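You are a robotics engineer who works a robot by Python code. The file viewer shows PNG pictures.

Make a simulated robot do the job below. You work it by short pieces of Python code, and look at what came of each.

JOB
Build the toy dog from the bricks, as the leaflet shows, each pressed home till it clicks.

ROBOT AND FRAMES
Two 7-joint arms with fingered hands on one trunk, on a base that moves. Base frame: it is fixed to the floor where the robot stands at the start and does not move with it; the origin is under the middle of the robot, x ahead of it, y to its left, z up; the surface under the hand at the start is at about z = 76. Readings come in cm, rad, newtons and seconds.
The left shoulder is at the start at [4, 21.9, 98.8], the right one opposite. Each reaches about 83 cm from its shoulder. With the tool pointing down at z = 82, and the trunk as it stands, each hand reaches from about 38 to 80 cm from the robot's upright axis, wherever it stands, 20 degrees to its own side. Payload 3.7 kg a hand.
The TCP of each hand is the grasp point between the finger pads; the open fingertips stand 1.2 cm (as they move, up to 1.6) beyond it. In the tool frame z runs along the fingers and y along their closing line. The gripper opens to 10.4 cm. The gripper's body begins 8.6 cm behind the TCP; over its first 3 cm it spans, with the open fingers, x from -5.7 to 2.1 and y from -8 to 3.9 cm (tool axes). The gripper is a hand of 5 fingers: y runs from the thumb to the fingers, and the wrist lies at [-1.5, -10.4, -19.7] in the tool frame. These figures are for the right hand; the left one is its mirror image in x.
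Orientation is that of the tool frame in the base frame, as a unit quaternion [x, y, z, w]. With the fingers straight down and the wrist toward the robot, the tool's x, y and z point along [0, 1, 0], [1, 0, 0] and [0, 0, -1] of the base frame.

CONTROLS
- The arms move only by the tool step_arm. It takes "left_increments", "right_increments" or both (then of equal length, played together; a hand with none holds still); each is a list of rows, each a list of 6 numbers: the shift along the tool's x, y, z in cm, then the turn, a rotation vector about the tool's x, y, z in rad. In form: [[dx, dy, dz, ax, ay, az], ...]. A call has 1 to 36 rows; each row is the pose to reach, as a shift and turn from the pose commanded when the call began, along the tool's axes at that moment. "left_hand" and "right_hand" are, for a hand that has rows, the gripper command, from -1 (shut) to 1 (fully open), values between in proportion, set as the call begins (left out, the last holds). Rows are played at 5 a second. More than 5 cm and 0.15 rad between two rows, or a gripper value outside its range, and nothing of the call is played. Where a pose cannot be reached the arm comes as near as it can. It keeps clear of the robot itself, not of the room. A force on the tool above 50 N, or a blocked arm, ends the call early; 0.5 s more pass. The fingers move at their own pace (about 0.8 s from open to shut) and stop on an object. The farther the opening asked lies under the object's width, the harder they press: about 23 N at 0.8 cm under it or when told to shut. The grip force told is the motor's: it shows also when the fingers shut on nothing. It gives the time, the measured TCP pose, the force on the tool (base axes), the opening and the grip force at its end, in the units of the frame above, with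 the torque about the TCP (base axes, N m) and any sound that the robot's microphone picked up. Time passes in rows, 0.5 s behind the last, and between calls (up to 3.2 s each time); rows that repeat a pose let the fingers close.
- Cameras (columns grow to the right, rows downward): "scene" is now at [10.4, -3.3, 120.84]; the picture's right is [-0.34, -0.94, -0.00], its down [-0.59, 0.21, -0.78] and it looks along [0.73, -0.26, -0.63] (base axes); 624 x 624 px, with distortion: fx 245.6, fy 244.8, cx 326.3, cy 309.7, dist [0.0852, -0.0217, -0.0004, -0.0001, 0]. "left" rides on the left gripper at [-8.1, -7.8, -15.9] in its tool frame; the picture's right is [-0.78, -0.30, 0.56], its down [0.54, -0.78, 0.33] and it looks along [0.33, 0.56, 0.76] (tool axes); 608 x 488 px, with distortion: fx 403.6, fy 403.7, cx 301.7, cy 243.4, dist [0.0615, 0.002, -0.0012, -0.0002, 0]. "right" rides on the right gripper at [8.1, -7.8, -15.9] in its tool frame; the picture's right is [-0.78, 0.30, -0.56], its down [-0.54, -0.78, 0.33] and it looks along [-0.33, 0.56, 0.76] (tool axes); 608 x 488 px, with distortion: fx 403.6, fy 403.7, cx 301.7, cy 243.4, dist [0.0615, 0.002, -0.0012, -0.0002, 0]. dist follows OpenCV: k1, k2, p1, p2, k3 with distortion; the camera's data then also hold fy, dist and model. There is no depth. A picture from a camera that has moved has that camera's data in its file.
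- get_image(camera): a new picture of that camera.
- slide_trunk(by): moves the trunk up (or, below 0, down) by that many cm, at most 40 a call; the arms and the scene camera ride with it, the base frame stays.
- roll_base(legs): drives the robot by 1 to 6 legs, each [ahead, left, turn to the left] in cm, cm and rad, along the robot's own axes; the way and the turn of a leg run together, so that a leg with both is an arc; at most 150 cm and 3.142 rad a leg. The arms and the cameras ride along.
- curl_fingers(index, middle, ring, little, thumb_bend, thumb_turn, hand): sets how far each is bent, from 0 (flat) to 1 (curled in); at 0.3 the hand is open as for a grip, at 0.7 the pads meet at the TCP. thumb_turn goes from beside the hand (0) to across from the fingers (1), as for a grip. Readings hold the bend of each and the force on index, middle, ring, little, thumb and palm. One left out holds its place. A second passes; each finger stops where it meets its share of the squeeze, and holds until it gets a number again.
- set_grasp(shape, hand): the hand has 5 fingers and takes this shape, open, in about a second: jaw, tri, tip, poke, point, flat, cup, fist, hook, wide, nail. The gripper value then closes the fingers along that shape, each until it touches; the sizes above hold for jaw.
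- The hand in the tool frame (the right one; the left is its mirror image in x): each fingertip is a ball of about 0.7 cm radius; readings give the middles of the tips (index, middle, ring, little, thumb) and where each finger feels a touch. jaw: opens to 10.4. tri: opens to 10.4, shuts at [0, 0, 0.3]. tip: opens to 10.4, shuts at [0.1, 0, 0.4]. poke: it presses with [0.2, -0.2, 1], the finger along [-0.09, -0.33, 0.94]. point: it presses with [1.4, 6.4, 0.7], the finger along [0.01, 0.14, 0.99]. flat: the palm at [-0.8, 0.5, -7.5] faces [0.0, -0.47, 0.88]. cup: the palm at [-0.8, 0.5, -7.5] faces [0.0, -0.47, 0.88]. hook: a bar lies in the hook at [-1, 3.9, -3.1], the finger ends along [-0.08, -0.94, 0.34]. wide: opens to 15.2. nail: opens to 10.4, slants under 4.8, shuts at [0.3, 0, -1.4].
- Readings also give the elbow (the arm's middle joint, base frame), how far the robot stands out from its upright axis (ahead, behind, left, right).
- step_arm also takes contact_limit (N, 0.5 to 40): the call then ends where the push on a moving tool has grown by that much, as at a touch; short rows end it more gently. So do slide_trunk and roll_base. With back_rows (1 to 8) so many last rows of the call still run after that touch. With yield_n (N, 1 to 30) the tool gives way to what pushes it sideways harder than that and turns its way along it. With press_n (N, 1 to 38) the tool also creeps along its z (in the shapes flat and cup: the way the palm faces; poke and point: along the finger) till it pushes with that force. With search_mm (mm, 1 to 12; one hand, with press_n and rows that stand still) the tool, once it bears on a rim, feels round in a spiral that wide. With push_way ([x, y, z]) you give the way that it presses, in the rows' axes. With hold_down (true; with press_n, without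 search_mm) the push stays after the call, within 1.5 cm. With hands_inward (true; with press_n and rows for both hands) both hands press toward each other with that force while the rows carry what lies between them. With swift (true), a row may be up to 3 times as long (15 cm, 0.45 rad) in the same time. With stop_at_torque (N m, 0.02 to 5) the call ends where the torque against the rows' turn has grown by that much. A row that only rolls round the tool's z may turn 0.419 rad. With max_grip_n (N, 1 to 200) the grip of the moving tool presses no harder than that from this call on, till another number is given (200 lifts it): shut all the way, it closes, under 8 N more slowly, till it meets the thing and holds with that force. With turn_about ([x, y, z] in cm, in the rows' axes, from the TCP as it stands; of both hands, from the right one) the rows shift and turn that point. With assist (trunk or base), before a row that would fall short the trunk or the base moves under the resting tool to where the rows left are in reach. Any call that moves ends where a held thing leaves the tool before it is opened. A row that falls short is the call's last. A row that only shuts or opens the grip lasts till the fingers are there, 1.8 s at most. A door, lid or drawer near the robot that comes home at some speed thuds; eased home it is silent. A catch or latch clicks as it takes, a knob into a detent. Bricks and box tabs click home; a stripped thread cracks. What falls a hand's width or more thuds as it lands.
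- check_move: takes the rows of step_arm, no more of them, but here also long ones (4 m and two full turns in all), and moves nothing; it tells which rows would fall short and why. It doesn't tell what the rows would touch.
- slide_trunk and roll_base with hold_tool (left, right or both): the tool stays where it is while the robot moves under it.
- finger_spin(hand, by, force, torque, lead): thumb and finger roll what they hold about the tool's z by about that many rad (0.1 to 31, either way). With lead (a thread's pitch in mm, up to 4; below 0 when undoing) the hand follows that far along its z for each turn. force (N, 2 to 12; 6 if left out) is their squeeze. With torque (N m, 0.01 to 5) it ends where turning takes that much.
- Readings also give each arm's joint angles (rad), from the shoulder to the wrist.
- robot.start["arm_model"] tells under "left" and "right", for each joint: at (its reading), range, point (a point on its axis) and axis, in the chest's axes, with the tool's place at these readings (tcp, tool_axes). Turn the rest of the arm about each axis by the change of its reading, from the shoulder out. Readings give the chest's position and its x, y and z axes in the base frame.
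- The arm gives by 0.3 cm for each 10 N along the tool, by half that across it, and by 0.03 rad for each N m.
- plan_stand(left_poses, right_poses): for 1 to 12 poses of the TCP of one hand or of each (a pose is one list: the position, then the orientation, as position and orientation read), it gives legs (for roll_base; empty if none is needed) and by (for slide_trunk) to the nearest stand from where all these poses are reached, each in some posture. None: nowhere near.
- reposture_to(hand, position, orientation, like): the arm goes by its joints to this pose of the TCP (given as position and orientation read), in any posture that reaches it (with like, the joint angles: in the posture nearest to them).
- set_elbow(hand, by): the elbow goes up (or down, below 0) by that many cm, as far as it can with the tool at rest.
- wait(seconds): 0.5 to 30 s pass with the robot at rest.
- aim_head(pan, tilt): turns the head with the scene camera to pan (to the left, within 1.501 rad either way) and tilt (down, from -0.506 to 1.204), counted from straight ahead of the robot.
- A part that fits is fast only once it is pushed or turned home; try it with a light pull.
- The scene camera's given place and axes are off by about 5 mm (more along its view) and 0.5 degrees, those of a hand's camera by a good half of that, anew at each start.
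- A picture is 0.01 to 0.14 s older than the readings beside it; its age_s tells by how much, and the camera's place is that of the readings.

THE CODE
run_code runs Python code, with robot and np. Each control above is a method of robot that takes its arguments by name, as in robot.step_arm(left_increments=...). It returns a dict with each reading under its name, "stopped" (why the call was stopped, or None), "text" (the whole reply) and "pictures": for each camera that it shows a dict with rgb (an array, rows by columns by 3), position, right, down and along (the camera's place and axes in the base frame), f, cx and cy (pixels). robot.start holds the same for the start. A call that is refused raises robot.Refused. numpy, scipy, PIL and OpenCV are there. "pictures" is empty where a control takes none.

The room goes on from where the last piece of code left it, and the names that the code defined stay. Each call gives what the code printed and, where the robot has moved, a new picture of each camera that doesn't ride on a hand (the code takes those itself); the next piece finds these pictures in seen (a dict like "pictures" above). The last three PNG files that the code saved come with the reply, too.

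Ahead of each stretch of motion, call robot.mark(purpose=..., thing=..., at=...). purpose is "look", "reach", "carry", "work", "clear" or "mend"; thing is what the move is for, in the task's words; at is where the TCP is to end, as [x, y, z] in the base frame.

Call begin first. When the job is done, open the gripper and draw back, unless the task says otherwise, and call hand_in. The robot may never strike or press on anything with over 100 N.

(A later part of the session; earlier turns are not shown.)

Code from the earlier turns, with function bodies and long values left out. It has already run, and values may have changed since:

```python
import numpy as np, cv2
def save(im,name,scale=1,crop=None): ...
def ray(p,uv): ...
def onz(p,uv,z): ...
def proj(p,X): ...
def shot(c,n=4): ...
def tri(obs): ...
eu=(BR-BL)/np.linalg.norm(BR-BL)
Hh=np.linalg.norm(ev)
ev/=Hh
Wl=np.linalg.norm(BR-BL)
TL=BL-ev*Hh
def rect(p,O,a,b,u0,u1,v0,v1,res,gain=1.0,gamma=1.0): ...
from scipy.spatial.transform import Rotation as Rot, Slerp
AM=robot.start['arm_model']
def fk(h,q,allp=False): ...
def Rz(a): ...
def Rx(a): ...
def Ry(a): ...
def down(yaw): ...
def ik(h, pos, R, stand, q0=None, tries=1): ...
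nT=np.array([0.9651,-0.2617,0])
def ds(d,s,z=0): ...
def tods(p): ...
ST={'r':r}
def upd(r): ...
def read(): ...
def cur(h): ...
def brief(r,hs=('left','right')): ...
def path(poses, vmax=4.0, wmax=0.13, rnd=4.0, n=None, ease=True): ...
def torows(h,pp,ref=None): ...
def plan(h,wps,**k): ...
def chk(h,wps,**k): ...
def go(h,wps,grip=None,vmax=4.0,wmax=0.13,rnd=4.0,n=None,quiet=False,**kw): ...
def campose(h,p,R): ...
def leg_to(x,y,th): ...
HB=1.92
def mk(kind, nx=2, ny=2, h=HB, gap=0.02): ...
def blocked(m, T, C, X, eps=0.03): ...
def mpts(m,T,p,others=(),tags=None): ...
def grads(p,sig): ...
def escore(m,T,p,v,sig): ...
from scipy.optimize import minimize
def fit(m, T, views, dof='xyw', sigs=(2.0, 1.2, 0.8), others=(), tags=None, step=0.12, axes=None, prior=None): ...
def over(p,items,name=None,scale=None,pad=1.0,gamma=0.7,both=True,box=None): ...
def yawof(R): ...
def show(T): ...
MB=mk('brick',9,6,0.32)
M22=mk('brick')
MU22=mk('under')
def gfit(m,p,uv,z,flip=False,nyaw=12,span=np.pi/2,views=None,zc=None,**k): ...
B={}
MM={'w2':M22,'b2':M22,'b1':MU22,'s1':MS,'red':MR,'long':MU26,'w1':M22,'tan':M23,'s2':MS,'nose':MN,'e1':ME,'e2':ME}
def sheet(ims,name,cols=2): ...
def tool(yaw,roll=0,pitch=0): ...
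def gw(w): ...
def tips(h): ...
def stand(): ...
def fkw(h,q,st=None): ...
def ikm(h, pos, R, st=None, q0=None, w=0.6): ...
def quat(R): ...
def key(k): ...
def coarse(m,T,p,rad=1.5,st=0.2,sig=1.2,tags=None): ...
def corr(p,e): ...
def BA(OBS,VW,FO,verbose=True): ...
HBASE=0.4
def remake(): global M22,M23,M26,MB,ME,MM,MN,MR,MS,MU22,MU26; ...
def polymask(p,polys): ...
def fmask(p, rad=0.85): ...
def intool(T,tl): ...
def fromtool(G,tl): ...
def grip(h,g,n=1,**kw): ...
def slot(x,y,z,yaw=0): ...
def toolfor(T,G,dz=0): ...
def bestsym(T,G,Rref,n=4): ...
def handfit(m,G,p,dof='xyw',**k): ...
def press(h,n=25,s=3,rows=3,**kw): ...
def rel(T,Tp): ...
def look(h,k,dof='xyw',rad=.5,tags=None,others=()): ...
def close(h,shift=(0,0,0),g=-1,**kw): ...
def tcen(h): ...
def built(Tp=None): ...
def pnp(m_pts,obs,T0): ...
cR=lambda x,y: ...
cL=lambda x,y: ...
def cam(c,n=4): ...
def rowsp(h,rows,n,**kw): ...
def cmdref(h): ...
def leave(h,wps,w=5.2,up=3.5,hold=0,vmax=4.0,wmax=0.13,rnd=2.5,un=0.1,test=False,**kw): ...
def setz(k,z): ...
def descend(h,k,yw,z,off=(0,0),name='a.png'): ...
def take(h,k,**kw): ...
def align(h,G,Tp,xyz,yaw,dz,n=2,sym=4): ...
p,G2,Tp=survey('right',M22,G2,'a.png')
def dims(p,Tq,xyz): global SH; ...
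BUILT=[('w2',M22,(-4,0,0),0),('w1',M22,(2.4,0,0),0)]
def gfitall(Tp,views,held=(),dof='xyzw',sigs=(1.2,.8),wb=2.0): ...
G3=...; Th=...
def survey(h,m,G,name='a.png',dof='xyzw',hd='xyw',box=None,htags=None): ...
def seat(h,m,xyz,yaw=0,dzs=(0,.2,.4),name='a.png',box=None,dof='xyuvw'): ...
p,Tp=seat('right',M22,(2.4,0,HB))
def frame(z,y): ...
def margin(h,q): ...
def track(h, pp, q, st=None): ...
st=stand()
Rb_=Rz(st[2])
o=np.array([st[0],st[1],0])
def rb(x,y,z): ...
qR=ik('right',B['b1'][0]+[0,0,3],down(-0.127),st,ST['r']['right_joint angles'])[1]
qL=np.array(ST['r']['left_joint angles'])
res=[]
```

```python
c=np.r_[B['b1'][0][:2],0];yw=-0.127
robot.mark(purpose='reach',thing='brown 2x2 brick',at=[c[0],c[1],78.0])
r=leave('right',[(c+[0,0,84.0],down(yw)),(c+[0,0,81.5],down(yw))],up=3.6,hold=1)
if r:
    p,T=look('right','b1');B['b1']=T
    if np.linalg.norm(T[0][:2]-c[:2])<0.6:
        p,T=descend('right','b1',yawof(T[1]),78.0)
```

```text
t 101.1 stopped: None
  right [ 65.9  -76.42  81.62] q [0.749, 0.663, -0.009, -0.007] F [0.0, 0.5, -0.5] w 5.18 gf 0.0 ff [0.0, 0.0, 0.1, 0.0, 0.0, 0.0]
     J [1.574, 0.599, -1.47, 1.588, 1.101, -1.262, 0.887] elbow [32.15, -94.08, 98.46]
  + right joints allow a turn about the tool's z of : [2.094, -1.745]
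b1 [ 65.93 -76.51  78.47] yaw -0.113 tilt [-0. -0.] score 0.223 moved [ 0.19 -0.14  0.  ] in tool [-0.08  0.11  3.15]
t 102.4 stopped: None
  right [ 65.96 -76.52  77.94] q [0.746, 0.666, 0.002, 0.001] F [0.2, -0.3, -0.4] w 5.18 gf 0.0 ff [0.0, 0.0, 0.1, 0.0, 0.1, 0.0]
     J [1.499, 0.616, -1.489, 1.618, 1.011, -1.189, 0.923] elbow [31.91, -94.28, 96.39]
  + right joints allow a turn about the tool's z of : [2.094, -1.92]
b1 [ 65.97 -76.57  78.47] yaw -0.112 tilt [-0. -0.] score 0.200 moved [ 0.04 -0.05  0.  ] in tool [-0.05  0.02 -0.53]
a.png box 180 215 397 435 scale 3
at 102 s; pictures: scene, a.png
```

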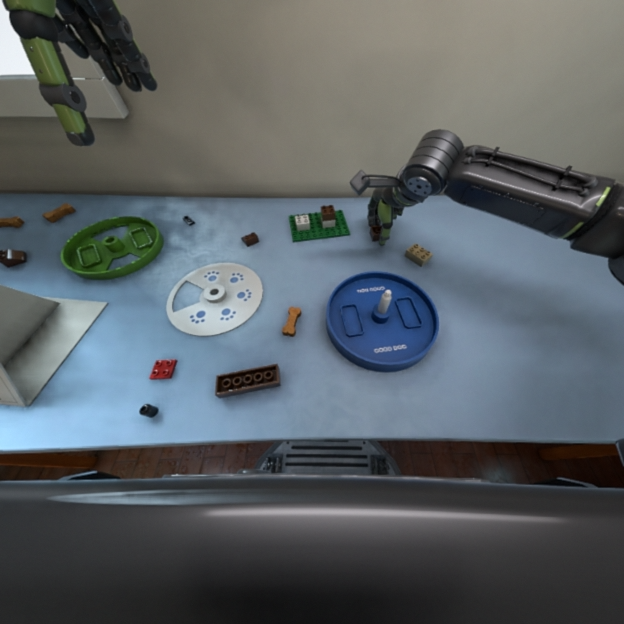

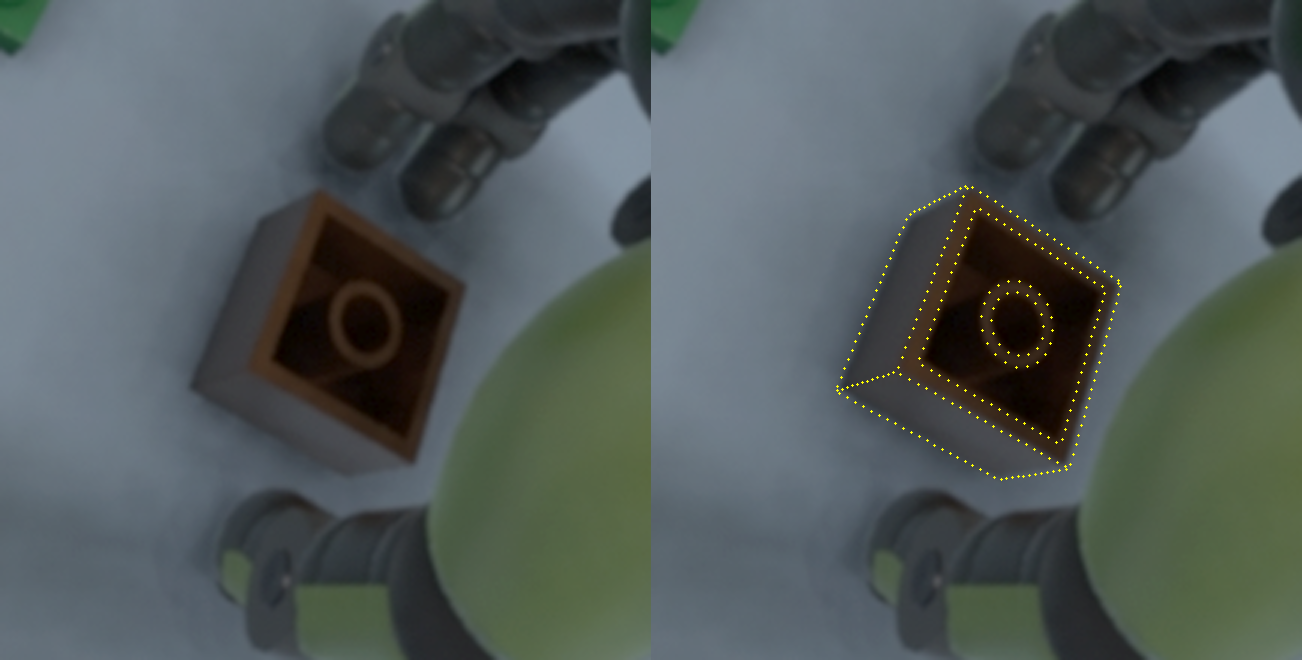

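```python
G=take('right','b1')
robot.mark(purpose='reach',thing='brown 2x2 brick',at=list(map(float,rb(50,6,101))))
r=upd(robot.set_grasp(shape='tri',hand='left'));print(tips('left'))
def meet(el,a,b):
    st=stand();Rb_=Rz(st[2]);u=Rb_@[0,np.cos(el),np.sin(el)];f=Rb_@[1,0,0];w=np.cross(f,u)
    return frame(u,np.cos(a)*f+np.sin(a)*w),frame(-u,np.cos(b)*f+np.sin(b)*w),u
def both(wl,wr,vmax=4,wmax=.13,rnd=4,refs=None):
    n=max(len(path([cur('left')]+wl,vmax=vmax,wmax=wmax,rnd=rnd)),len(path([cur('right')]+wr,vmax=vmax,wmax=wmax,rnd=rnd)))
    return dict(left_increments=torows('left',path([cur('left')]+wl,vmax=vmax,wmax=wmax,rnd=rnd,n=n)),right_increments=torows('right',path([cur('right')]+wr,vmax=vmax,wmax=wmax,rnd=rnd,n=n)))
RR,RL,u=meet(0.1,np.pi/4,-np.pi/4);H=rb(50,-1,101);p0,R0_=cur('right')
a=both([(H+u*7.5,RL)],[(p0+[0,0,7],R0_),(H,RR)])
print(len(a['left_increments']),robot.check_move(**a)['text'])
for h,wp in(('left',[(H+u*7.5,RL)]),('right',[(p0+[0,0,7],R0_),(H,RR)])):
    e,m_,Q=track(h,path([cur(h)]+wp,n=8),np.array(ST['r'][h+'_joint angles']))
    for q in Q[1::2]: pp=fkw(h,q);print(h,q,'tcp',tods(pp[0]),'wrist',tods(pp[2][5]),'elbow',tods(pp[2][3]))
```

```text
t 104.1 stopped: None
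  right [ 65.95 -76.53  77.95] q [0.746, 0.666, 0.002, 0.001] F [-0.3, -0.1, 0.2] w 2.38 gf 23.0 ff [10.2, 10.4, 0.0, 0.0, 20.6, 0.0]
     J [1.499, 0.616, -1.489, 1.618, 1.011, -1.189, 0.923] elbow [31.91, -94.28, 96.39]
  + left_mean force : [-0.08, 0.11, -0.02]
  + right_mean force : [-0.02, 0.09, 0.2]
  + right_touch : [[0.79, 1.37, 0.45], [-0.88, 1.38, 0.4], None, None, [-0.06, -1.77, 0.31]]
  + right joints allow a turn about the tool's z of : [2.094, -1.92]
G [-0.06 -0.04 -0.52] yaw 1.602 touch centre -0.20
[[-0.79  5.75  0.34]
 [ 0.84  5.91  0.37]
 [ 2.48 -0.8  -5.16]
 [ 3.59 -0.91 -5.46]
 [ 0.1  -5.86  0.19]]
17 every row is in reach
left fingertips at the last pose, as now bent (base frame): [[66.7, -57.6, 98.3], [65.6, -57.2, 97.0], [61.4, -50.7, 101.1], [60.7, -50.0, 100.5], [58.0, -55.8, 105.9]]
right fingertips at the last pose, as now bent (base frame): [[61.1, -63.5, 103.0], [62.3, -63.7, 101.6], [59.8, -69.9, 98.2], [60.5, -70.5, 97.3], [58.9, -62.6, 99.5]]
left [ 2.15  0.88 -1.31  1.86 -1.36  1.68 -1.81] tcp [ 66.12 -28.34 106.48] wrist [ 57.84 -21.59 126.14] elbow [ 47.7    1.2  110.65]
left [ 1.98  0.92 -1.31  1.82 -1.28  1.4  -1.54] tcp [ 69.64 -32.21 104.59] wrist [ 62.77 -19.12 121.37] elbow [ 48.53   2.15 107.01]
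left [ 1.78  0.96 -1.32  1.86 -1.26  1.04 -1.25] tcp [ 73.17 -36.09 102.7 ] wrist [ 65.85 -18.33 114.15] elbow [ 48.91   2.92 103.05]
left [ 1.69  0.96 -1.34  1.88 -1.28  0.83 -1.08] tcp [ 74.93 -38.03 101.75] wrist [ 66.72 -18.93 110.01] elbow [ 49.25   2.93 101.17]
right [ 1.54  0.73 -1.35  1.71  1.17 -1.1   0.88] tcp [ 82.62 -55.27  86.74] wrist [ 71.43 -63.2  104.41] elbow [ 53.54 -85.67  98.4 ]
right [ 1.32  0.92 -1.17  1.88  1.31 -0.55  0.87] tcp [ 79.41 -51.23  92.69] wrist [ 67.86 -68.48 101.03] elbow [ 48.94 -89.89  94.3 ]
right [ 0.78  0.7  -0.65  1.89  1.84 -0.28  0.19] tcp [ 76.37 -47.41  98.23] wrist [ 67.55 -67.52  93.98] elbow [ 47.52 -85.28  81.95]
right [ 0.58  0.34 -0.37  1.84  2.05 -0.44 -0.21] tcp [ 74.84 -45.49 101.  ] wrist [ 68.29 -64.2   90.62] elbow [ 46.79 -75.69  74.29]
at 105 s; pictures: scene
```

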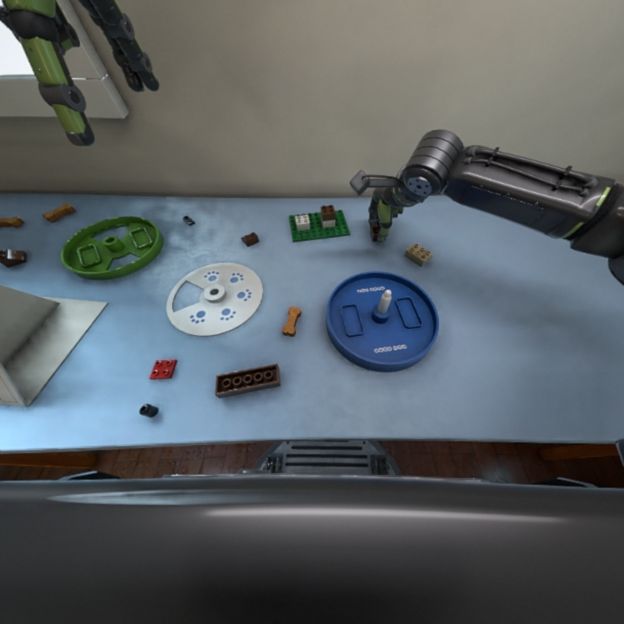

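```python
LF=np.array([TL+eu*a_+ev*b_ for a_ in np.linspace(0,Wl,30) for b_ in np.linspace(0,Hh,20)]+[TL+eu*Wl*a_ for a_ in np.linspace(0,1,60)])
PEG=np.array([[42.3,-67.8,z] for z in np.linspace(78,86,9)])
def segd(A,Bb,X):
    d=Bb-A;t=np.clip((X-A)@d/(d@d),0,1);return np.linalg.norm(X-A-t[:,None]*d,axis=1).min()
def clear(h,q,st=None):
    p_,R_,pts=fkw(h,q,st);sx=1 if h=='right' else -1
    caps=[(pts[1],pts[3],7.0),(pts[3],(pts[3]+pts[5])/2,6.0),(pts[4],pts[5],5.0),(pts[5],p_+R_@[-1.5*sx,-1.5,-8],4.5),(p_+R_@[0,-8,-17],p_+R_@[8.1*sx,-7.8,-16.5],2.5)]
    lf=min(segd(A,Bb,LF)-r_ for A,Bb,r_ in caps);pg=min(segd(A,Bb,PEG)-r_-1 for A,Bb,r_ in caps);tb=99
    for A,Bb,r_ in caps:
        for t in np.linspace(0,1,8):
            x=A+(Bb-A)*t;tb=min(tb,np.hypot(max(0,38.5-x@nT),max(0,x[2]-79))-r_)
    return np.array([lf,tb,pg])
def track(h,pp,q,st=None):
    st=st or stand();we=0;wm=9;Q=[]
    for p_,R_ in pp:
        e,q=ik(h,p_,R_,st,q);we=max(we,e);wm=min(wm,margin(h,q).min());Q.append(q)
    return we,wm,np.array(Q)
def sim(h,poses,q=None,st=None,n=14,pr=True):
    q=np.array(ST['r'][h+'_joint angles']) if q is None else q
    e,m_,Q=track(h,path(poses,n=n,ease=False),q,st);C=np.array([clear(h,x,st) for x in Q]).min(0)
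    if pr: print(h,'err %.2f margin %.2f'%(e,m_),'clear leaflet/table/peg',C,'q',Q[-1],'elbow',tods(fkw(h,Q[-1],st)[2][3]))
    return Q[-1]
print('test of the posture forecast');sim('left',[(np.array(robot.start['left_position']),down(0)),(np.array([41,-2,103.]),down(0)),(np.array([38,19,108.]),down(0))],np.array(robot.start['left_joint angles']),[0.08,-.14,0,98.7]);print('real [2.248, 0.878, -1.304, 1.967, -1.44, 1.827, -2.032]')
for up in(14,18):
  st=stand();st[3]+=up;U=np.array([0,0,up])
  for (el,a_,b_,Hy,Hz) in((0.1,.79,-.79,-5,103),(0.1,-1.3,0.27,-5,101),(0.3,-1.57,0,-5,101),(0.1,-.79,.79,-5,103)):
    RR,RL,u=meet(el,a_,b_);H=rb(52,Hy,Hz+up);print('up',up,el,a_,b_)
    qr=sim('right',[(cur('right')[0]+U,cur('right')[1]),(H,RR)],st=st)
    ql=sim('left',[(cur('left')[0]+U,cur('left')[1]),(H+u*7,RL),(H,RL)],st=st)
    ql=sim('left',[(H,RL),(H+u*6,RL),(slot(-4,0,10)[0],down(-.08)),(slot(-4,0,3.3)[0],down(-.08))],ql,st=st)
```

```text
test of the posture forecast
left err 0.00 margin 0.18 clear leaflet/table/peg [ 9.71 24.16 57.66] q [ 2.26  0.87 -1.32  1.96 -1.44  1.82 -2.03] elbow [  8.22  48.82 113.03]
real [2.248, 0.878, -1.304, 1.967, -1.44, 1.827, -2.032]
up 14 0.1 0.79 -0.79
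right err 0.00 margin 0.62 clear leaflet/table/peg [50.65  4.73 15.92] q [ 0.66  0.44 -0.36  1.76  2.24 -0.47 -0.28] elbow [ 47.93 -78.71  90.73]
left err 0.00 margin 0.23 clear leaflet/table/peg [ 6.62 27.5  32.43] q [ 1.74  0.63 -1.38  1.75 -1.51  0.8  -0.8 ] elbow [ 56.04  -5.1  117.38]
left err 0.00 margin 0.60 clear leaflet/table/peg [ 6.29  4.39 21.73] q [ 1.53  0.23 -1.96  1.23 -2.18  1.04 -1.63] elbow [ 60.77 -16.84 110.5 ]
up 14 0.1 -1.3 0.27
right err 0.00 margin 0.61 clear leaflet/table/peg [50.52 17.98 23.22] q [ 1.42  0.79 -1.02  1.63  2.05 -1.12  2.24] elbow [ 52.06 -87.22 110.14]
left err 0.00 margin 0.29 clear leaflet/table/peg [-2.1  15.3  29.81] q [ 1.11  0.6  -0.97  1.9  -2.35  0.38 -1.39] elbow [ 54.44  -5.62 101.3 ]
left err 0.00 margin 0.53 clear leaflet/table/peg [-2.03  4.39 21.73] q [ 1.39  0.26 -1.71  1.23 -2.34  1.16 -1.74] elbow [ 60.07 -15.77 106.51]
up 14 0.3 -1.57 0
right err 0.00 margin 0.48 clear leaflet/table/peg [50.71 17.99 23.4 ] q [ 1.34  0.76 -0.99  1.52  2.3  -1.15  2.23] elbow [ 52.41 -86.49 108.05]
left err 0.00 margin 0.26 clear leaflet/table/peg [ 1.28 25.11 31.2 ] q [ 1.5   0.66 -1.25  1.9  -2.12  0.62 -1.18] elbow [ 55.81  -4.09 111.11]
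left err 0.00 margin 0.60 clear leaflet/table/peg [ 2.09  4.39 21.73] q [ 1.46  0.25 -1.83  1.23 -2.26  1.11 -1.68] elbow [ 60.45 -16.14 108.37]
up 14 0.1 -0.79 0.79
right err 0.00 margin 0.68 clear leaflet/table/peg [50.68 18.06 23.13] q [ 1.37  0.88 -1.    1.83  1.8  -0.8   2.05] elbow [ 49.89 -89.23 109.28]
left err 0.10 margin 0.05 clear leaflet/table/peg [-0.65  4.91 27.7 ] q [ 0.76  0.18 -0.39  1.76 -1.66  0.6  -2.94] elbow [ 52.37 -17.21  90.91]
left err 0.14 margin 0.05 clear leaflet/table/peg [ 2.49  4.39 21.58] q [ 0.99  0.18 -1.01  1.23 -2.81  1.39 -2.11] elbow [ 56.43 -18.11  96.06]
up 18 0.1 0.79 -0.79
right err 0.00 margin 0.62 clear leaflet/table/peg [51.31  8.73 18.22] q [ 0.66  0.44 -0.36  1.76  2.24 -0.47 -0.28] elbow [ 47.93 -78.71  94.73]
left err 0.00 margin 0.23 clear leaflet/table/peg [10.49 31.45 35.85] q [ 1.74  0.63 -1.38  1.75 -1.51  0.8  -0.8 ] elbow [ 56.04  -5.1  121.38]
left err 0.00 margin 0.58 clear leaflet/table/peg [ 9.81  4.39 21.73] q [ 1.46  0.2  -1.99  1.16 -2.23  0.98 -1.6 ] elbow [ 60.66 -17.78 112.08]
up 18 0.1 -1.3 0.27
right err 0.00 margin 0.61 clear leaflet/table/peg [51.25 21.98 25.56] q [ 1.42  0.79 -1.02  1.63  2.05 -1.12  2.24] elbow [ 52.06 -87.22 114.14]
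left err 0.00 margin 0.29 clear leaflet/table/peg [-1.01 19.3  33.04] q [ 1.11  0.6  -0.97  1.9  -2.35  0.38 -1.39] elbow [ 54.44  -5.62 105.3 ]
left err 0.00 margin 0.47 clear leaflet/table/peg [-0.27  4.39 21.73] q [ 1.31  0.24 -1.71  1.16 -2.4   1.1  -1.73] elbow [ 59.67 -16.63 108.11]
up 18 0.3 -1.57 0
right err 0.00 margin 0.48 clear leaflet/table/peg [51.44 21.99 25.72] q [ 1.34  0.76 -0.99  1.52  2.3  -1.15  2.23] elbow [ 52.41 -86.49 112.05]
left err 0.00 margin 0.26 clear leaflet/table/peg [ 4.99 29.11 34.53] q [ 1.5   0.66 -1.25  1.9  -2.12  0.62 -1.18] elbow [ 55.81  -4.09 115.11]
left err 0.00 margin 0.54 clear leaflet/table/peg [ 5.79  4.39 21.73] q [ 1.38  0.22 -1.84  1.16 -2.32  1.05 -1.67] elbow [ 60.18 -17.02 109.95]
up 18 0.1 -0.79 0.79
right err 0.00 margin 0.68 clear leaflet/table/peg [51.4  22.06 25.49] q [ 1.37  0.88 -1.    1.83  1.8  -0.8   2.05] elbow [ 49.89 -89.23 113.28]
left err 0.10 margin 0.05 clear leaflet/table/peg [ 0.42  8.91 29.53] q [ 0.76  0.18 -0.39  1.76 -1.66  0.6  -2.94] elbow [ 52.37 -17.21  94.91]
left err 0.15 margin 0.05 clear leaflet/table/peg [ 2.94  4.39 21.68] q [ 0.97  0.18 -1.09  1.16 -2.81  1.29 -2.06] elbow [ 56.01 -18.22  99.38]
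at 105 s; pictures: none, as the robot has not moved
```

```python
robot.mark(purpose='carry',thing='brown 2x2 brick',at=list(map(float,rb(52,-5,121))))
r=upd(robot.slide_trunk(by=18));brief(r);print(r['chest position'])
RR,RL,u=meet(0.1,np.pi/4,-np.pi/4);H=rb(52,-5,121)
a=both([(H+u*6.0,RL)],[(H,RR)]);c=robot.check_move(**a);print(c['text'])
if 'every row' in c['text'] and r['right_gripper_force']>15:
    r=upd(robot.step_arm(**a,left_hand=gw(5.6)));brief(r)
    Lc=fmask(cam('left'));Rc=fmask(cam('right'))
    G,Th,s=handfit(MU22,G,Rc);print(G[0],yawof(G[1]),tcen('right'))
    sheet([over(Rc,[(MU22,Th)],scale=3,pad=3),over(Lc,[(M22,Th)],scale=3,pad=4)],'a.png',1)
```

```text
t 107.8 stopped: None
  left [ 54.62 -40.94 125.95] q [0.797, 0.604, -0.001, 0.001] F [-0.4, -1.0, 0.4] w 10.21 gf 0.1 ff [0.0, 0.1, 0.1, 0.0, 0.1, 0.0]
     J [2.257, 0.871, -1.307, 1.958, -1.435, 1.831, -2.032] elbow [44.98, -11.38, 131.07]
  right [ 65.92 -76.54  95.81] q [0.746, 0.666, 0.002, 0.001] F [0.9, 0.0, 0.5] w 2.27 gf 23.4 ff [10.3, 11.8, 0.0, 0.1, 22.2, 0.1]
     J [1.503, 0.62, -1.496, 1.621, 1.012, -1.185, 0.927] elbow [31.74, -94.59, 114.84]
  + right_touch : [[0.8, 1.36, 0.44], [-0.83, 1.44, 0.4], None, None, [-0.17, -1.66, 0.27]]
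[12.87, -49.01, 116.41]
every row is in reach
left fingertips at the last pose, as now bent (base frame): [[67.0, -63.5, 118.1], [65.9, -63.2, 116.8], [61.9, -56.3, 120.9], [61.1, -55.4, 120.3], [58.2, -61.7, 125.8]]
right fingertips at the last pose, as now bent (base frame): [[62.0, -67.8, 123.1], [63.1, -68.0, 121.8], [60.8, -74.3, 118.3], [61.5, -74.9, 117.5], [59.8, -67.0, 119.6]]
t 112.1 stopped: None
  left [ 62.43 -62.26 121.68] q [-0.379, -0.638, 0.649, -0.169] F [-0.3, 1.4, 0.0] w 5.5 gf 0.1 ff [0.0, 0.0, 0.1, 0.0, 0.1, 0.0]
     J [1.717, 0.782, -1.316, 1.796, -1.382, 0.848, -0.956] elbow [50.77, -15.05, 120.3]
  right [ 61.11 -67.77 121.07] q [0.34, 0.578, 0.718, -0.185] F [0.3, -0.5, -0.3] w 2.23 gf 23.0 ff [10.6, 11.3, 0.0, 0.0, 22.0, 0.0]
     J [0.672, 0.459, -0.389, 1.778, 2.264, -0.433, -0.283] elbow [25.42, -89.25, 94.89]
  + right_touch : [[0.85, 1.42, 0.37], [-0.93, 1.38, 0.43], None, None, [-0.1, -1.88, 0.3]]
  + left joints allow a turn about the tool's z of : [3.84, -6.283]
  + right joints allow a turn about the tool's z of : [3.491, -2.618]
[-0.11 -0.05 -0.52] 1.5522552839666923 -0.24
at 112 s; pictures: scene, a.png
```

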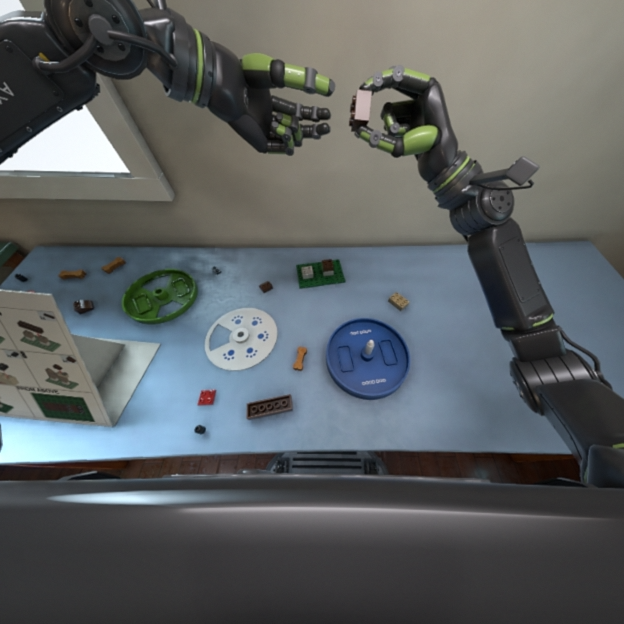

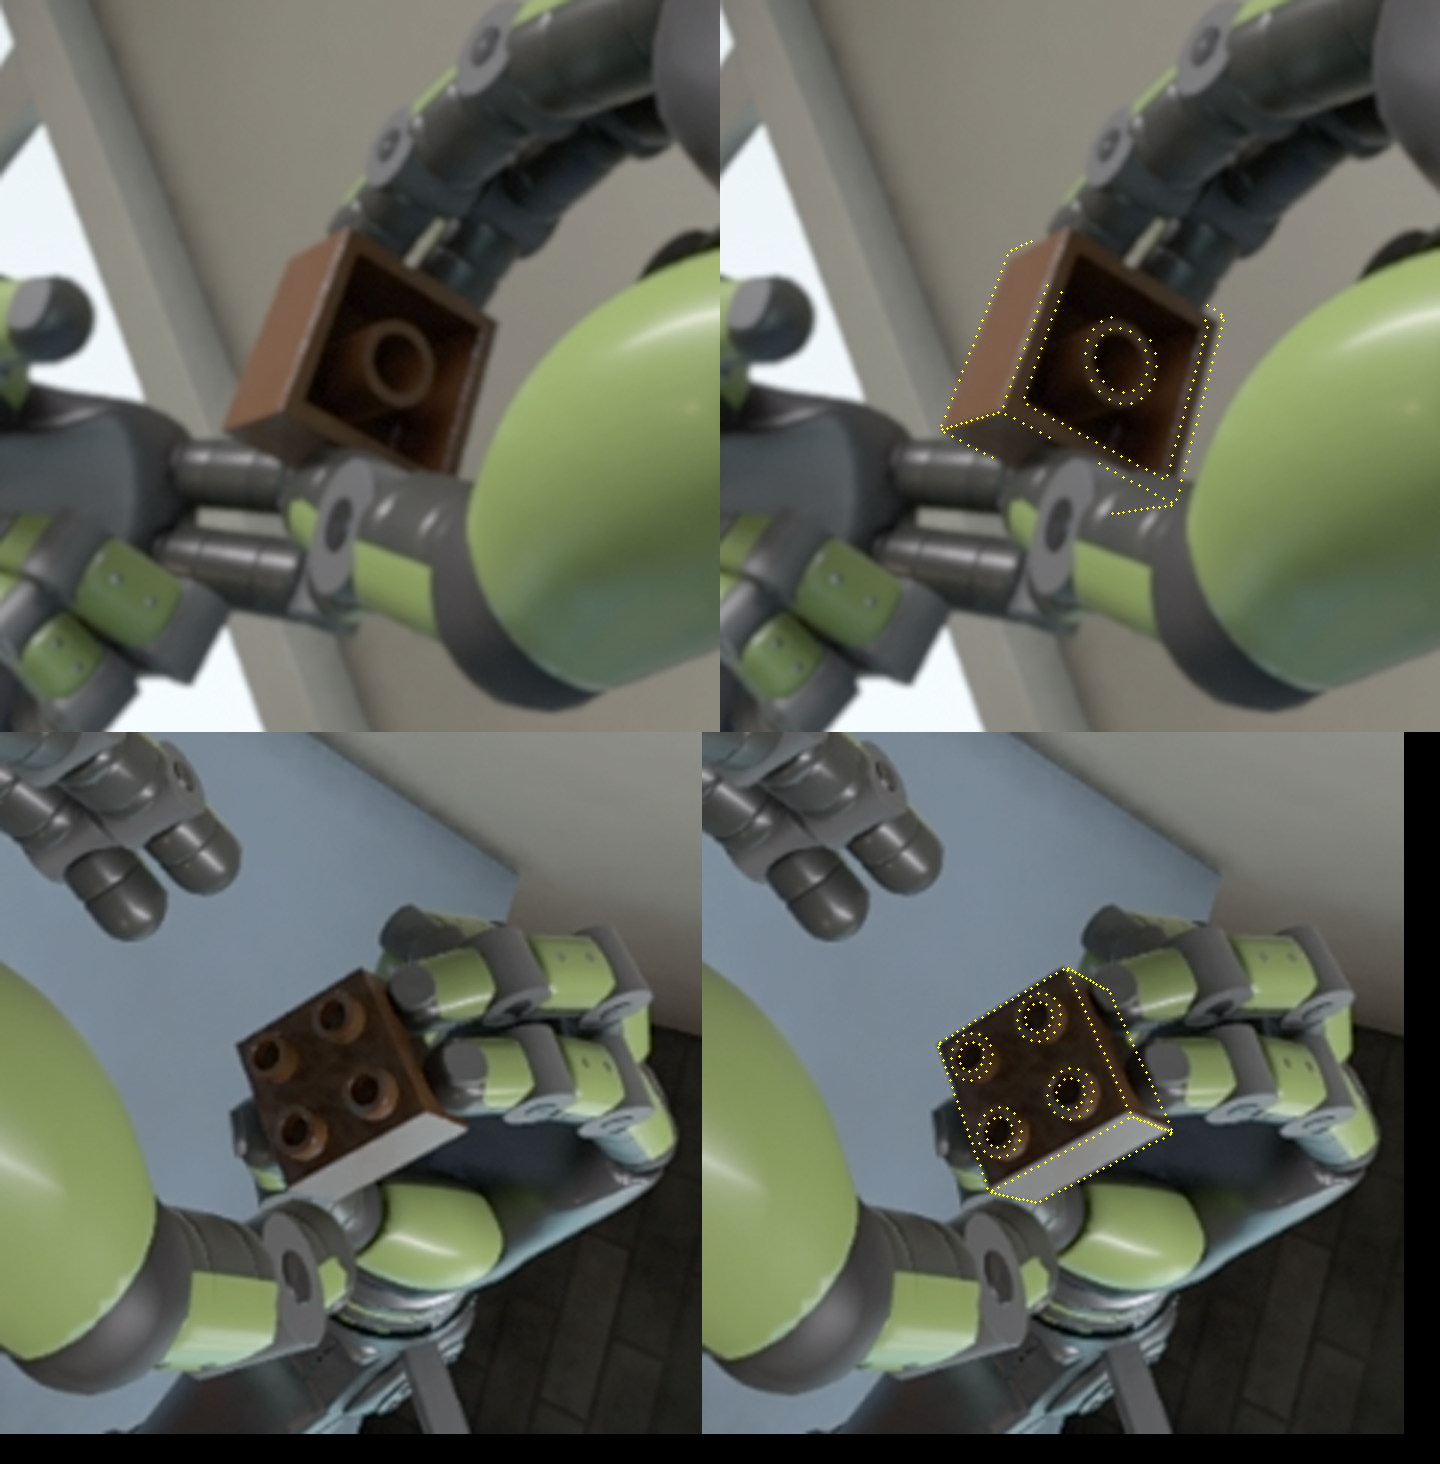

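```python
Sc=cam('scene',8);print('e2',onz(Sc,(22,278),77),tods(onz(Sc,(22,278),77)[0]));save(Sc['rgb'],'b.png',8,(0,235,130,325));Sfar=Sc
Tb,s=fit(M22,Th,[Lc,Rc],'xyzuvw',sigs=(1.2,.8),tags=[0,1,2]);print('refit',Tb[0]-Th[0],Rot.from_matrix(Tb[1]@Th[1].T).as_rotvec()*100)
Tb=((Tb[0]+Th[0])/2,Slerp([0,1],Rot.from_matrix([Tb[1],Th[1]]))(0.6).as_matrix())
GL=(np.array([0,-0.08,1.42]),np.diag([1.,-1,-1]))
Tb=bestsym(Tb,GL,cur('left')[1]);pL,RL2=toolfor(Tb,GL);print(intool((pL,RL2),cur('left'))[0],Rot.from_matrix(cur('left')[1].T@RL2).as_rotvec()*100)
robot.mark(purpose='reach',thing='brown 2x2 brick',at=list(map(float,pL)))
wp=[(pL-RL2[:,2]*3,RL2),(pL,RL2)];c=chk('left',wp,vmax=1.5,rnd=.5)
if 'every row' in c['text']:
    r=go('left',wp,vmax=1.5,rnd=.5,contact_limit=6);brief(r,['right'])
    Lc=fmask(cam('left'));G2,Tl,s=handfit(M22,intool(Tb,cur('left')),Lc);print('in left',G2[0],yawof(G2[1]));print(tips('left'))
    over(Lc,[(M22,Tl)],'a.png',scale=3,pad=3)
```

```text
e2 [[93.02 19.07 77.  ]] [84.78 42.75 77.  ]
refit [0.05 0.02 0.01] [-2.77  1.96  1.49]
[-0.1   0.43  4.78] [ 0.61 -1.88  0.95]
5 rows: every row is in reach
left fingertips at the last pose, as now bent (base frame): [[64.5, -68.0, 119.1], [63.3, -67.6, 117.8], [60.9, -60.9, 120.1], [60.3, -60.0, 119.4], [58.9, -66.7, 123.4]]
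t 114.6 stopped: None
  left [ 61.36 -66.97 120.94] q [-0.375, -0.633, 0.654, -0.174] F [1.4, 1.2, -0.1] w 5.5 gf 0.0 ff [0.1, 0.0, 0.1, 0.0, 0.0, 0.1]
     J [1.719, 0.667, -1.356, 1.782, -1.513, 0.785, -0.815] elbow [52.34, -18.77, 120.21]
  + right_touch : [[0.8, 1.35, 0.42], [-0.88, 1.3, 0.36], None, None, [-0.04, -1.77, 0.3]]
  + left joints allow a turn about the tool's z of : [3.84, -6.283]
t 114.6 stopped: None
  right [ 61.08 -67.79 121.05] q [0.34, 0.578, 0.718, -0.185] F [-0.2, 0.5, -0.1] w 2.23 gf 23.3 ff [11.0, 10.5, 0.0, 0.0, 21.5, 0.0]
     J [0.67, 0.459, -0.389, 1.78, 2.264, -0.433, -0.283] elbow [25.42, -89.25, 94.89]
  + right_touch : [[0.8, 1.35, 0.42], [-0.88, 1.3, 0.36], None, None, [-0.04, -1.77, 0.3]]
  + left joints allow a turn about the tool's z of : [3.84, -6.283]
in left [ 0.02 -0.07  1.33] -0.027799921378742463
[[-0.94  3.51  0.43]
 [ 0.89  3.52  0.42]
 [ 2.56 -0.67 -5.53]
 [ 3.65 -0.77 -6.22]
 [ 0.   -3.57  0.38]]
a.png box 195 195 428 432 scale 3
at 115 s; pictures: scene, b.png, a.png
```

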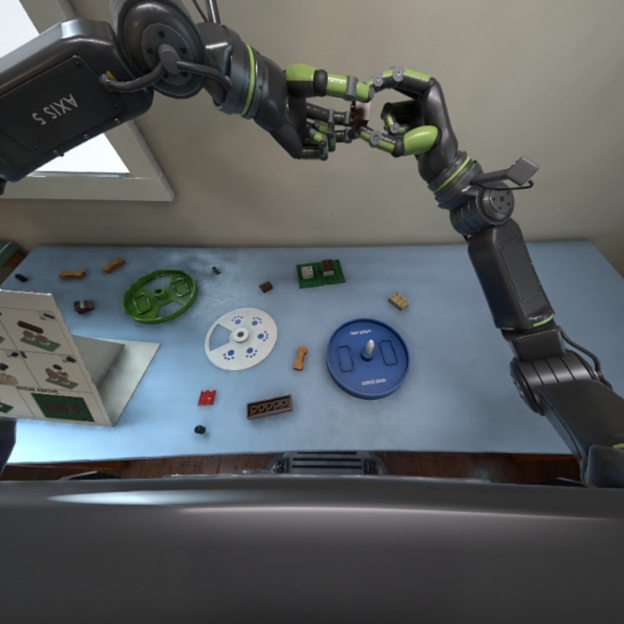

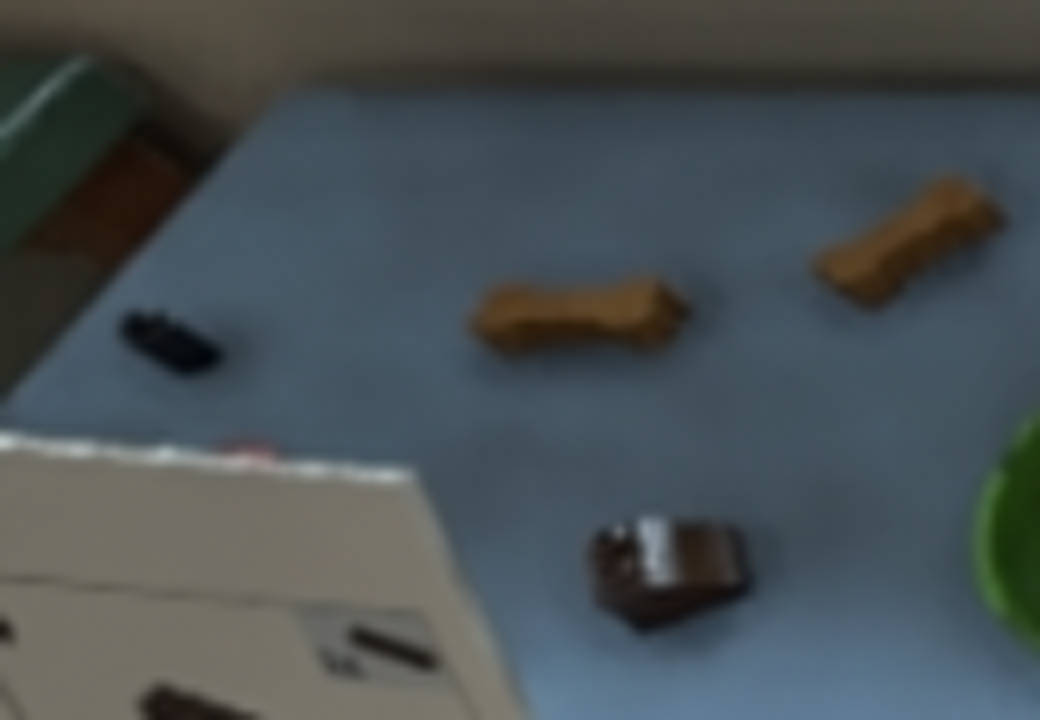

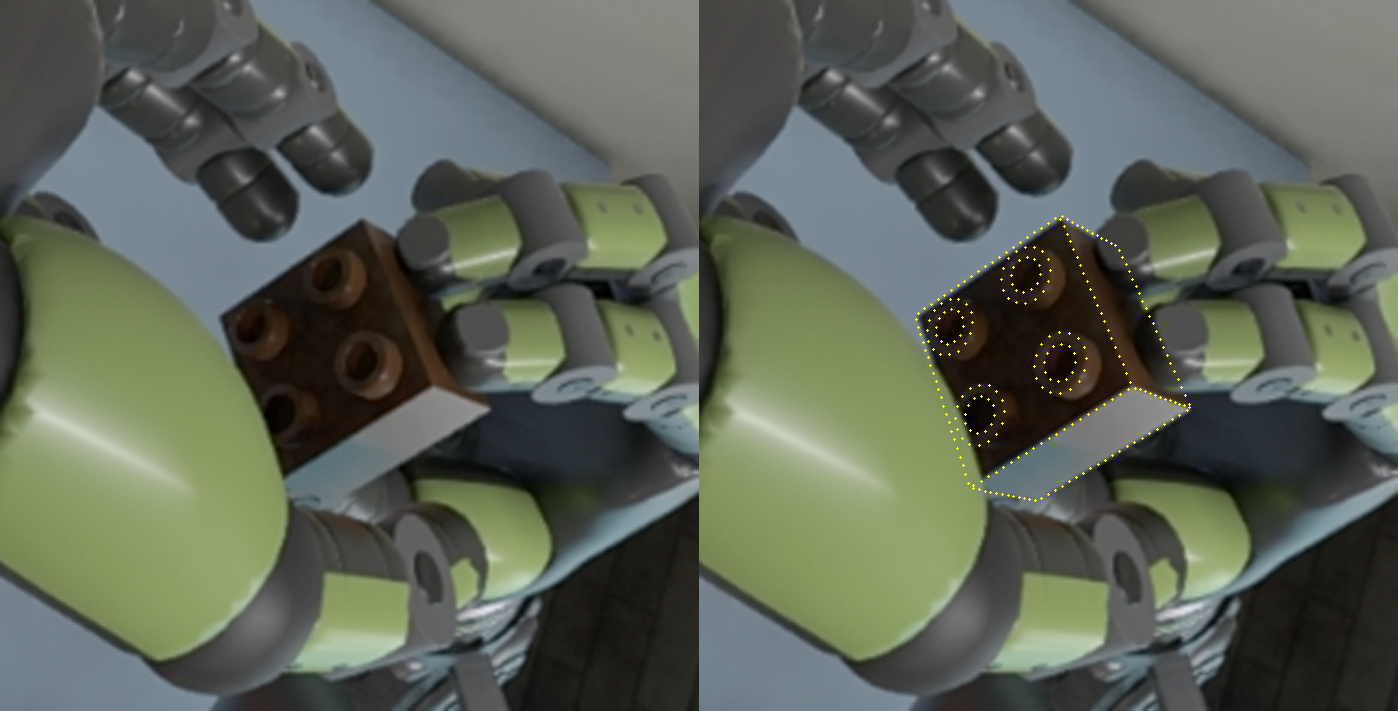

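```python
r=close('left',max_grip_n=200);brief(r,['right'])
if r['left_gripper_force']>15 and 2.0<r['left_gripper_width']<3.3:
    robot.mark(purpose='clear',thing='brown 2x2 brick',at=list(map(float,cur('right')[0]-cur('right')[1][:,2]*6.5)))
    r=upd(robot.step_arm(right_increments=[[0]*6]*4+[[0,0,-z,0,0,0] for z in(1,3,5.3,6.5)],right_hand=gw(5.6)));brief(r)
    Lc=fmask(cam('left'))
    for d in('xyw','xyuvw','xyzuvw'):
        G3,Tl,s=handfit(M22,G2,Lc,d);print(d,G3[0],Rot.from_matrix(G3[1]@GL[1].T).as_rotvec()*100,round(s,4),tcen('left'))
        if d=='xyuvw': Gk,Tk=G3,Tl
    over(Lc,[(M22,Tk)],'a.png',scale=5,pad=2)
```

```text
t 116.3 stopped: None
  left [ 61.37 -66.96 120.94] q [-0.375, -0.633, 0.654, -0.174] F [-0.3, 0.3, 0.0] w 2.66 gf 22.6 ff [5.4, 4.0, 0.0, 0.0, 9.7, 0.0]
     J [1.719, 0.667, -1.356, 1.782, -1.513, 0.785, -0.815] elbow [52.34, -18.77, 120.21]
  + left_mean force : [0.2, 0.54, 0.13]
  + left_touch : [[-0.91, 1.43, 0.35], [0.92, 1.39, 0.45], None, None, [0.0, -1.75, 0.37]]
  + right_mean force : [-0.22, -0.08, -0.01]
  + right_touch : [[0.82, 1.45, 0.41], [-0.88, 1.37, 0.42], None, None, [0.03, -1.81, 0.31]]
  + left joints allow a turn about the tool's z of : [3.84, -6.283]
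t 116.3 stopped: None
  right [ 61.09 -67.81 121.05] q [0.34, 0.578, 0.718, -0.185] F [0.4, -0.3, 0.0] w 2.23 gf 23.2 ff [10.9, 10.5, 0.0, 0.0, 21.4, 0.0]
     J [0.67, 0.459, -0.389, 1.78, 2.264, -0.433, -0.283] elbow [25.42, -89.25, 94.89]
  + left_mean force : [0.2, 0.54, 0.13]
  + left_touch : [[-0.91, 1.43, 0.35], [0.92, 1.39, 0.45], None, None, [0.0, -1.75, 0.37]]
  + right_mean force : [-0.22, -0.08, -0.01]
  + right_touch : [[0.82, 1.45, 0.41], [-0.88, 1.37, 0.42], None, None, [0.03, -1.81, 0.31]]
  + left joints allow a turn about the tool's z of : [3.84, -6.283]
t 119.1 stopped: None
  left [ 61.37 -67.   120.94] q [-0.375, -0.633, 0.654, -0.174] F [0.2, -0.5, 0.1] w 2.27 gf 23.0 ff [11.7, 10.5, 0.0, 0.1, 22.2, 0.0]
     J [1.721, 0.667, -1.356, 1.782, -1.513, 0.785, -0.815] elbow [52.24, -18.5, 120.75]
  right [ 59.44 -74.04 120.59] q [0.341, 0.577, 0.719, -0.185] F [-0.3, -0.1, 0.5] w 5.64 gf 0.0 ff [0.1, 0.0, 0.1, 0.0, 0.0, 0.1]
     J [0.614, 0.539, -0.251, 1.738, 2.374, -0.581, -0.318] elbow [23.0, -91.33, 94.83]
  + left_touch : [[-0.99, 1.37, 0.45], [0.86, 1.41, 0.39], None, None, [0.04, -1.8, 0.31]]
  + right joints allow a turn about the tool's z of : [3.491, -1.92]
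xyw [ 0.04 -0.04  1.33] [-0.16 -0.17 -1.04] 0.2265 -0.20499999999999996
xyuvw [ 0.04 -0.1   1.33] [ 2.81  0.66 -1.95] 0.231 -0.20499999999999996
xyzuvw [0.42 0.44 2.27] [-0.68 -0.36  1.58] 0.2224 -0.20499999999999996
a.png box 219 219 404 409 scale 5
at 119 s; pictures: scene, a.png
```

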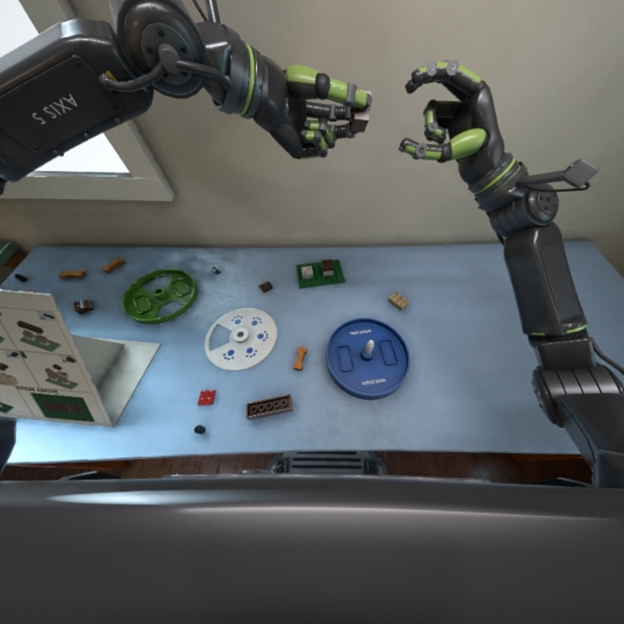

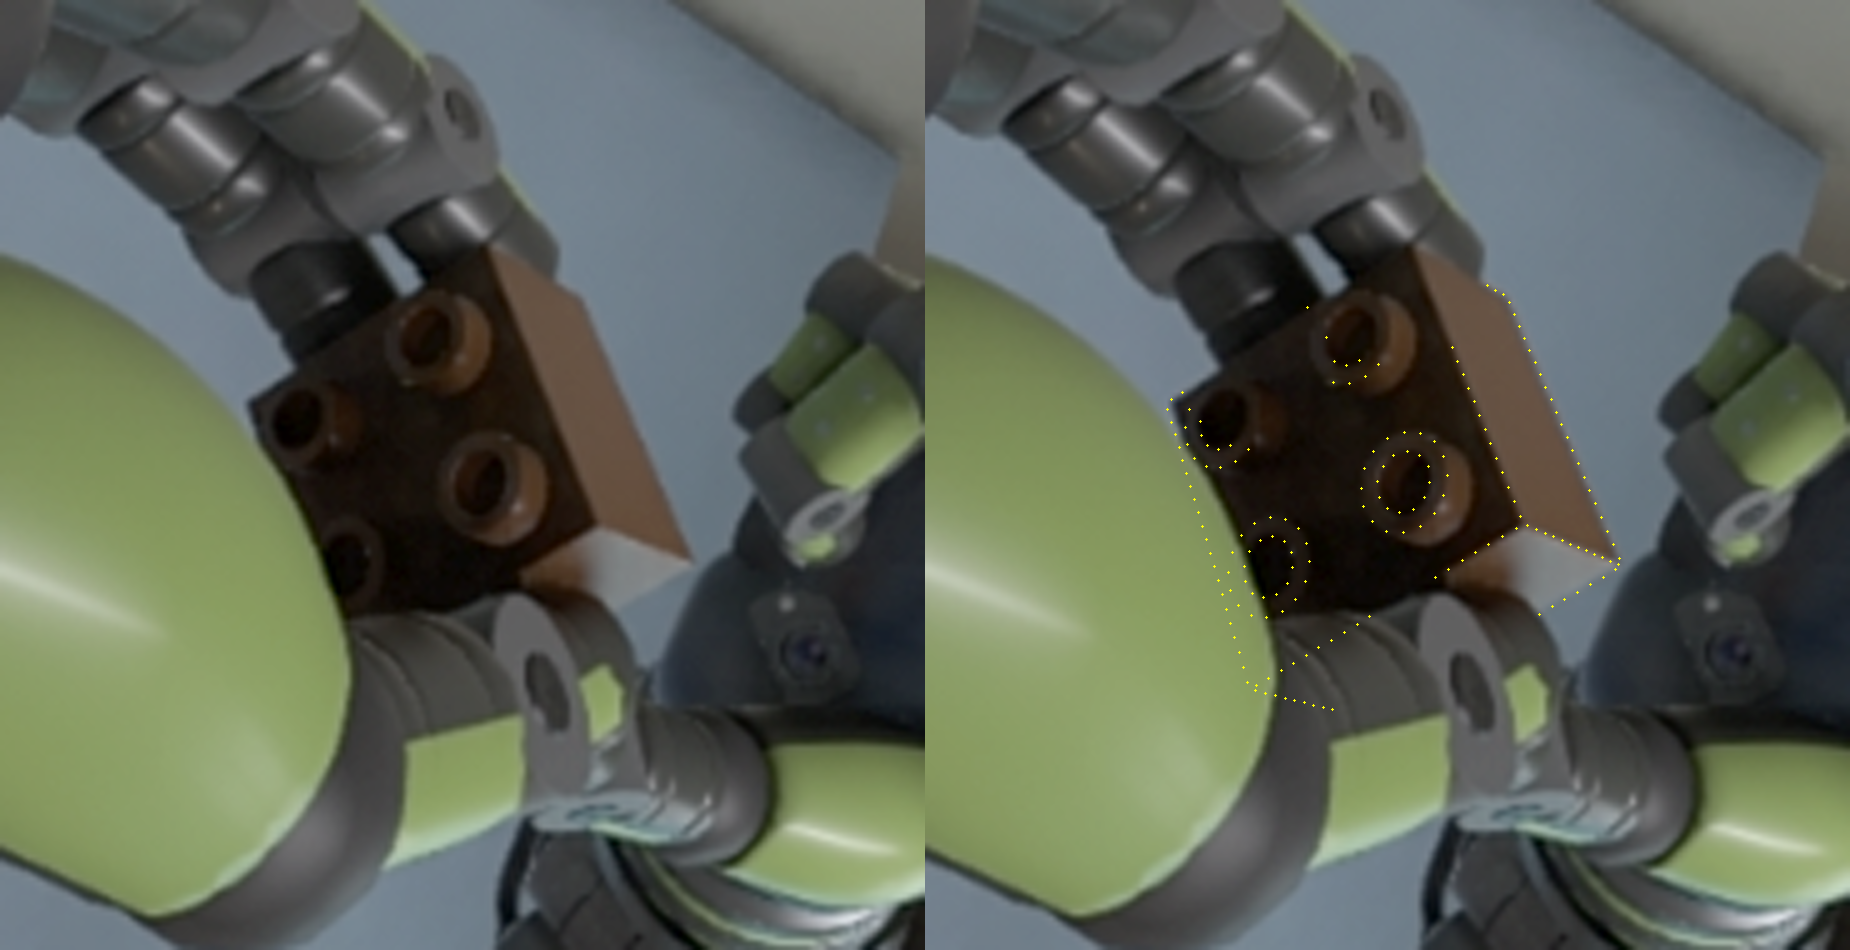

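```python
HANDR=[[(608,280),(535,225),(455,165),(410,168),(386,195),(386,245),(400,286),(372,296),(336,325),(315,355),(312,380),(303,410),(325,450),(365,450),(455,405),(490,488),(608,488)]]
G=handfit(M22,G2,fmask(Lc),'xyw')[0];G=(G[0],G[1]);print(G[0])
TG=bestsym(slot(-4,0,HB),G,down(-0.08));ph,Rh=toolfor(TG,G,1.0)
robot.mark(purpose='carry',thing='brown 2x2 brick',at=list(map(float,toolfor(TG,G)[0])))
wp=[(ph+[0,0,7],Rh),(ph,Rh)];sim('left',[cur('left')]+wp);c=chk('left',wp,rnd=4)
if 'every row' in c['text']:
    r=go('left',wp,rnd=4);p,G2,Tp=survey('left',M22,G)
```

```text
[ 0.04 -0.04  1.33]
left err 0.00 margin 0.56 clear leaflet/table/peg [10.24  5.35 22.29] q [ 1.49  0.2  -2.    1.18 -2.2   0.98 -1.61] elbow [ 60.77 -17.66 112.96]
16 rows: every row is in reach
left fingertips at the last pose, as now bent (base frame): [[76.5, -60.9, 80.5], [76.6, -59.1, 80.5], [74.5, -57.3, 87.5], [74.6, -56.1, 88.0], [72.6, -59.6, 80.6]]
t 123.4 stopped: None
  left [ 74.85 -59.86  81.07] q [0.735, 0.678, 0.002, 0.0] F [-0.1, 0.0, 0.5] w 2.26 gf 23.2 ff [11.5, 10.6, 0.0, 0.0, 22.3, 0.0]
     J [1.494, 0.211, -1.998, 1.185, -2.201, 0.983, -1.607] elbow [53.85, -33.05, 113.16]
  + left_touch : [[-0.92, 1.34, 0.36], [0.74, 1.44, 0.37], None, None, [-0.08, -1.71, 0.31]]
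  + left joints allow a turn about the tool's z of : [0.698, -0.873]
in hand [-0.04 -0.06  1.33] yaw -0.019 was [ 0.04 -0.04  1.33] touch -0.16
plate [ 74.01 -63.86  76.14] yaw -1.657 tilt [0. 0.] | rel [-4.02  0.44  3.2 ] yaw -3.117 tilt [ 0. -0.]
a.png box 205 215 435 440 scale 4
at 123 s; pictures: scene, a.png
```

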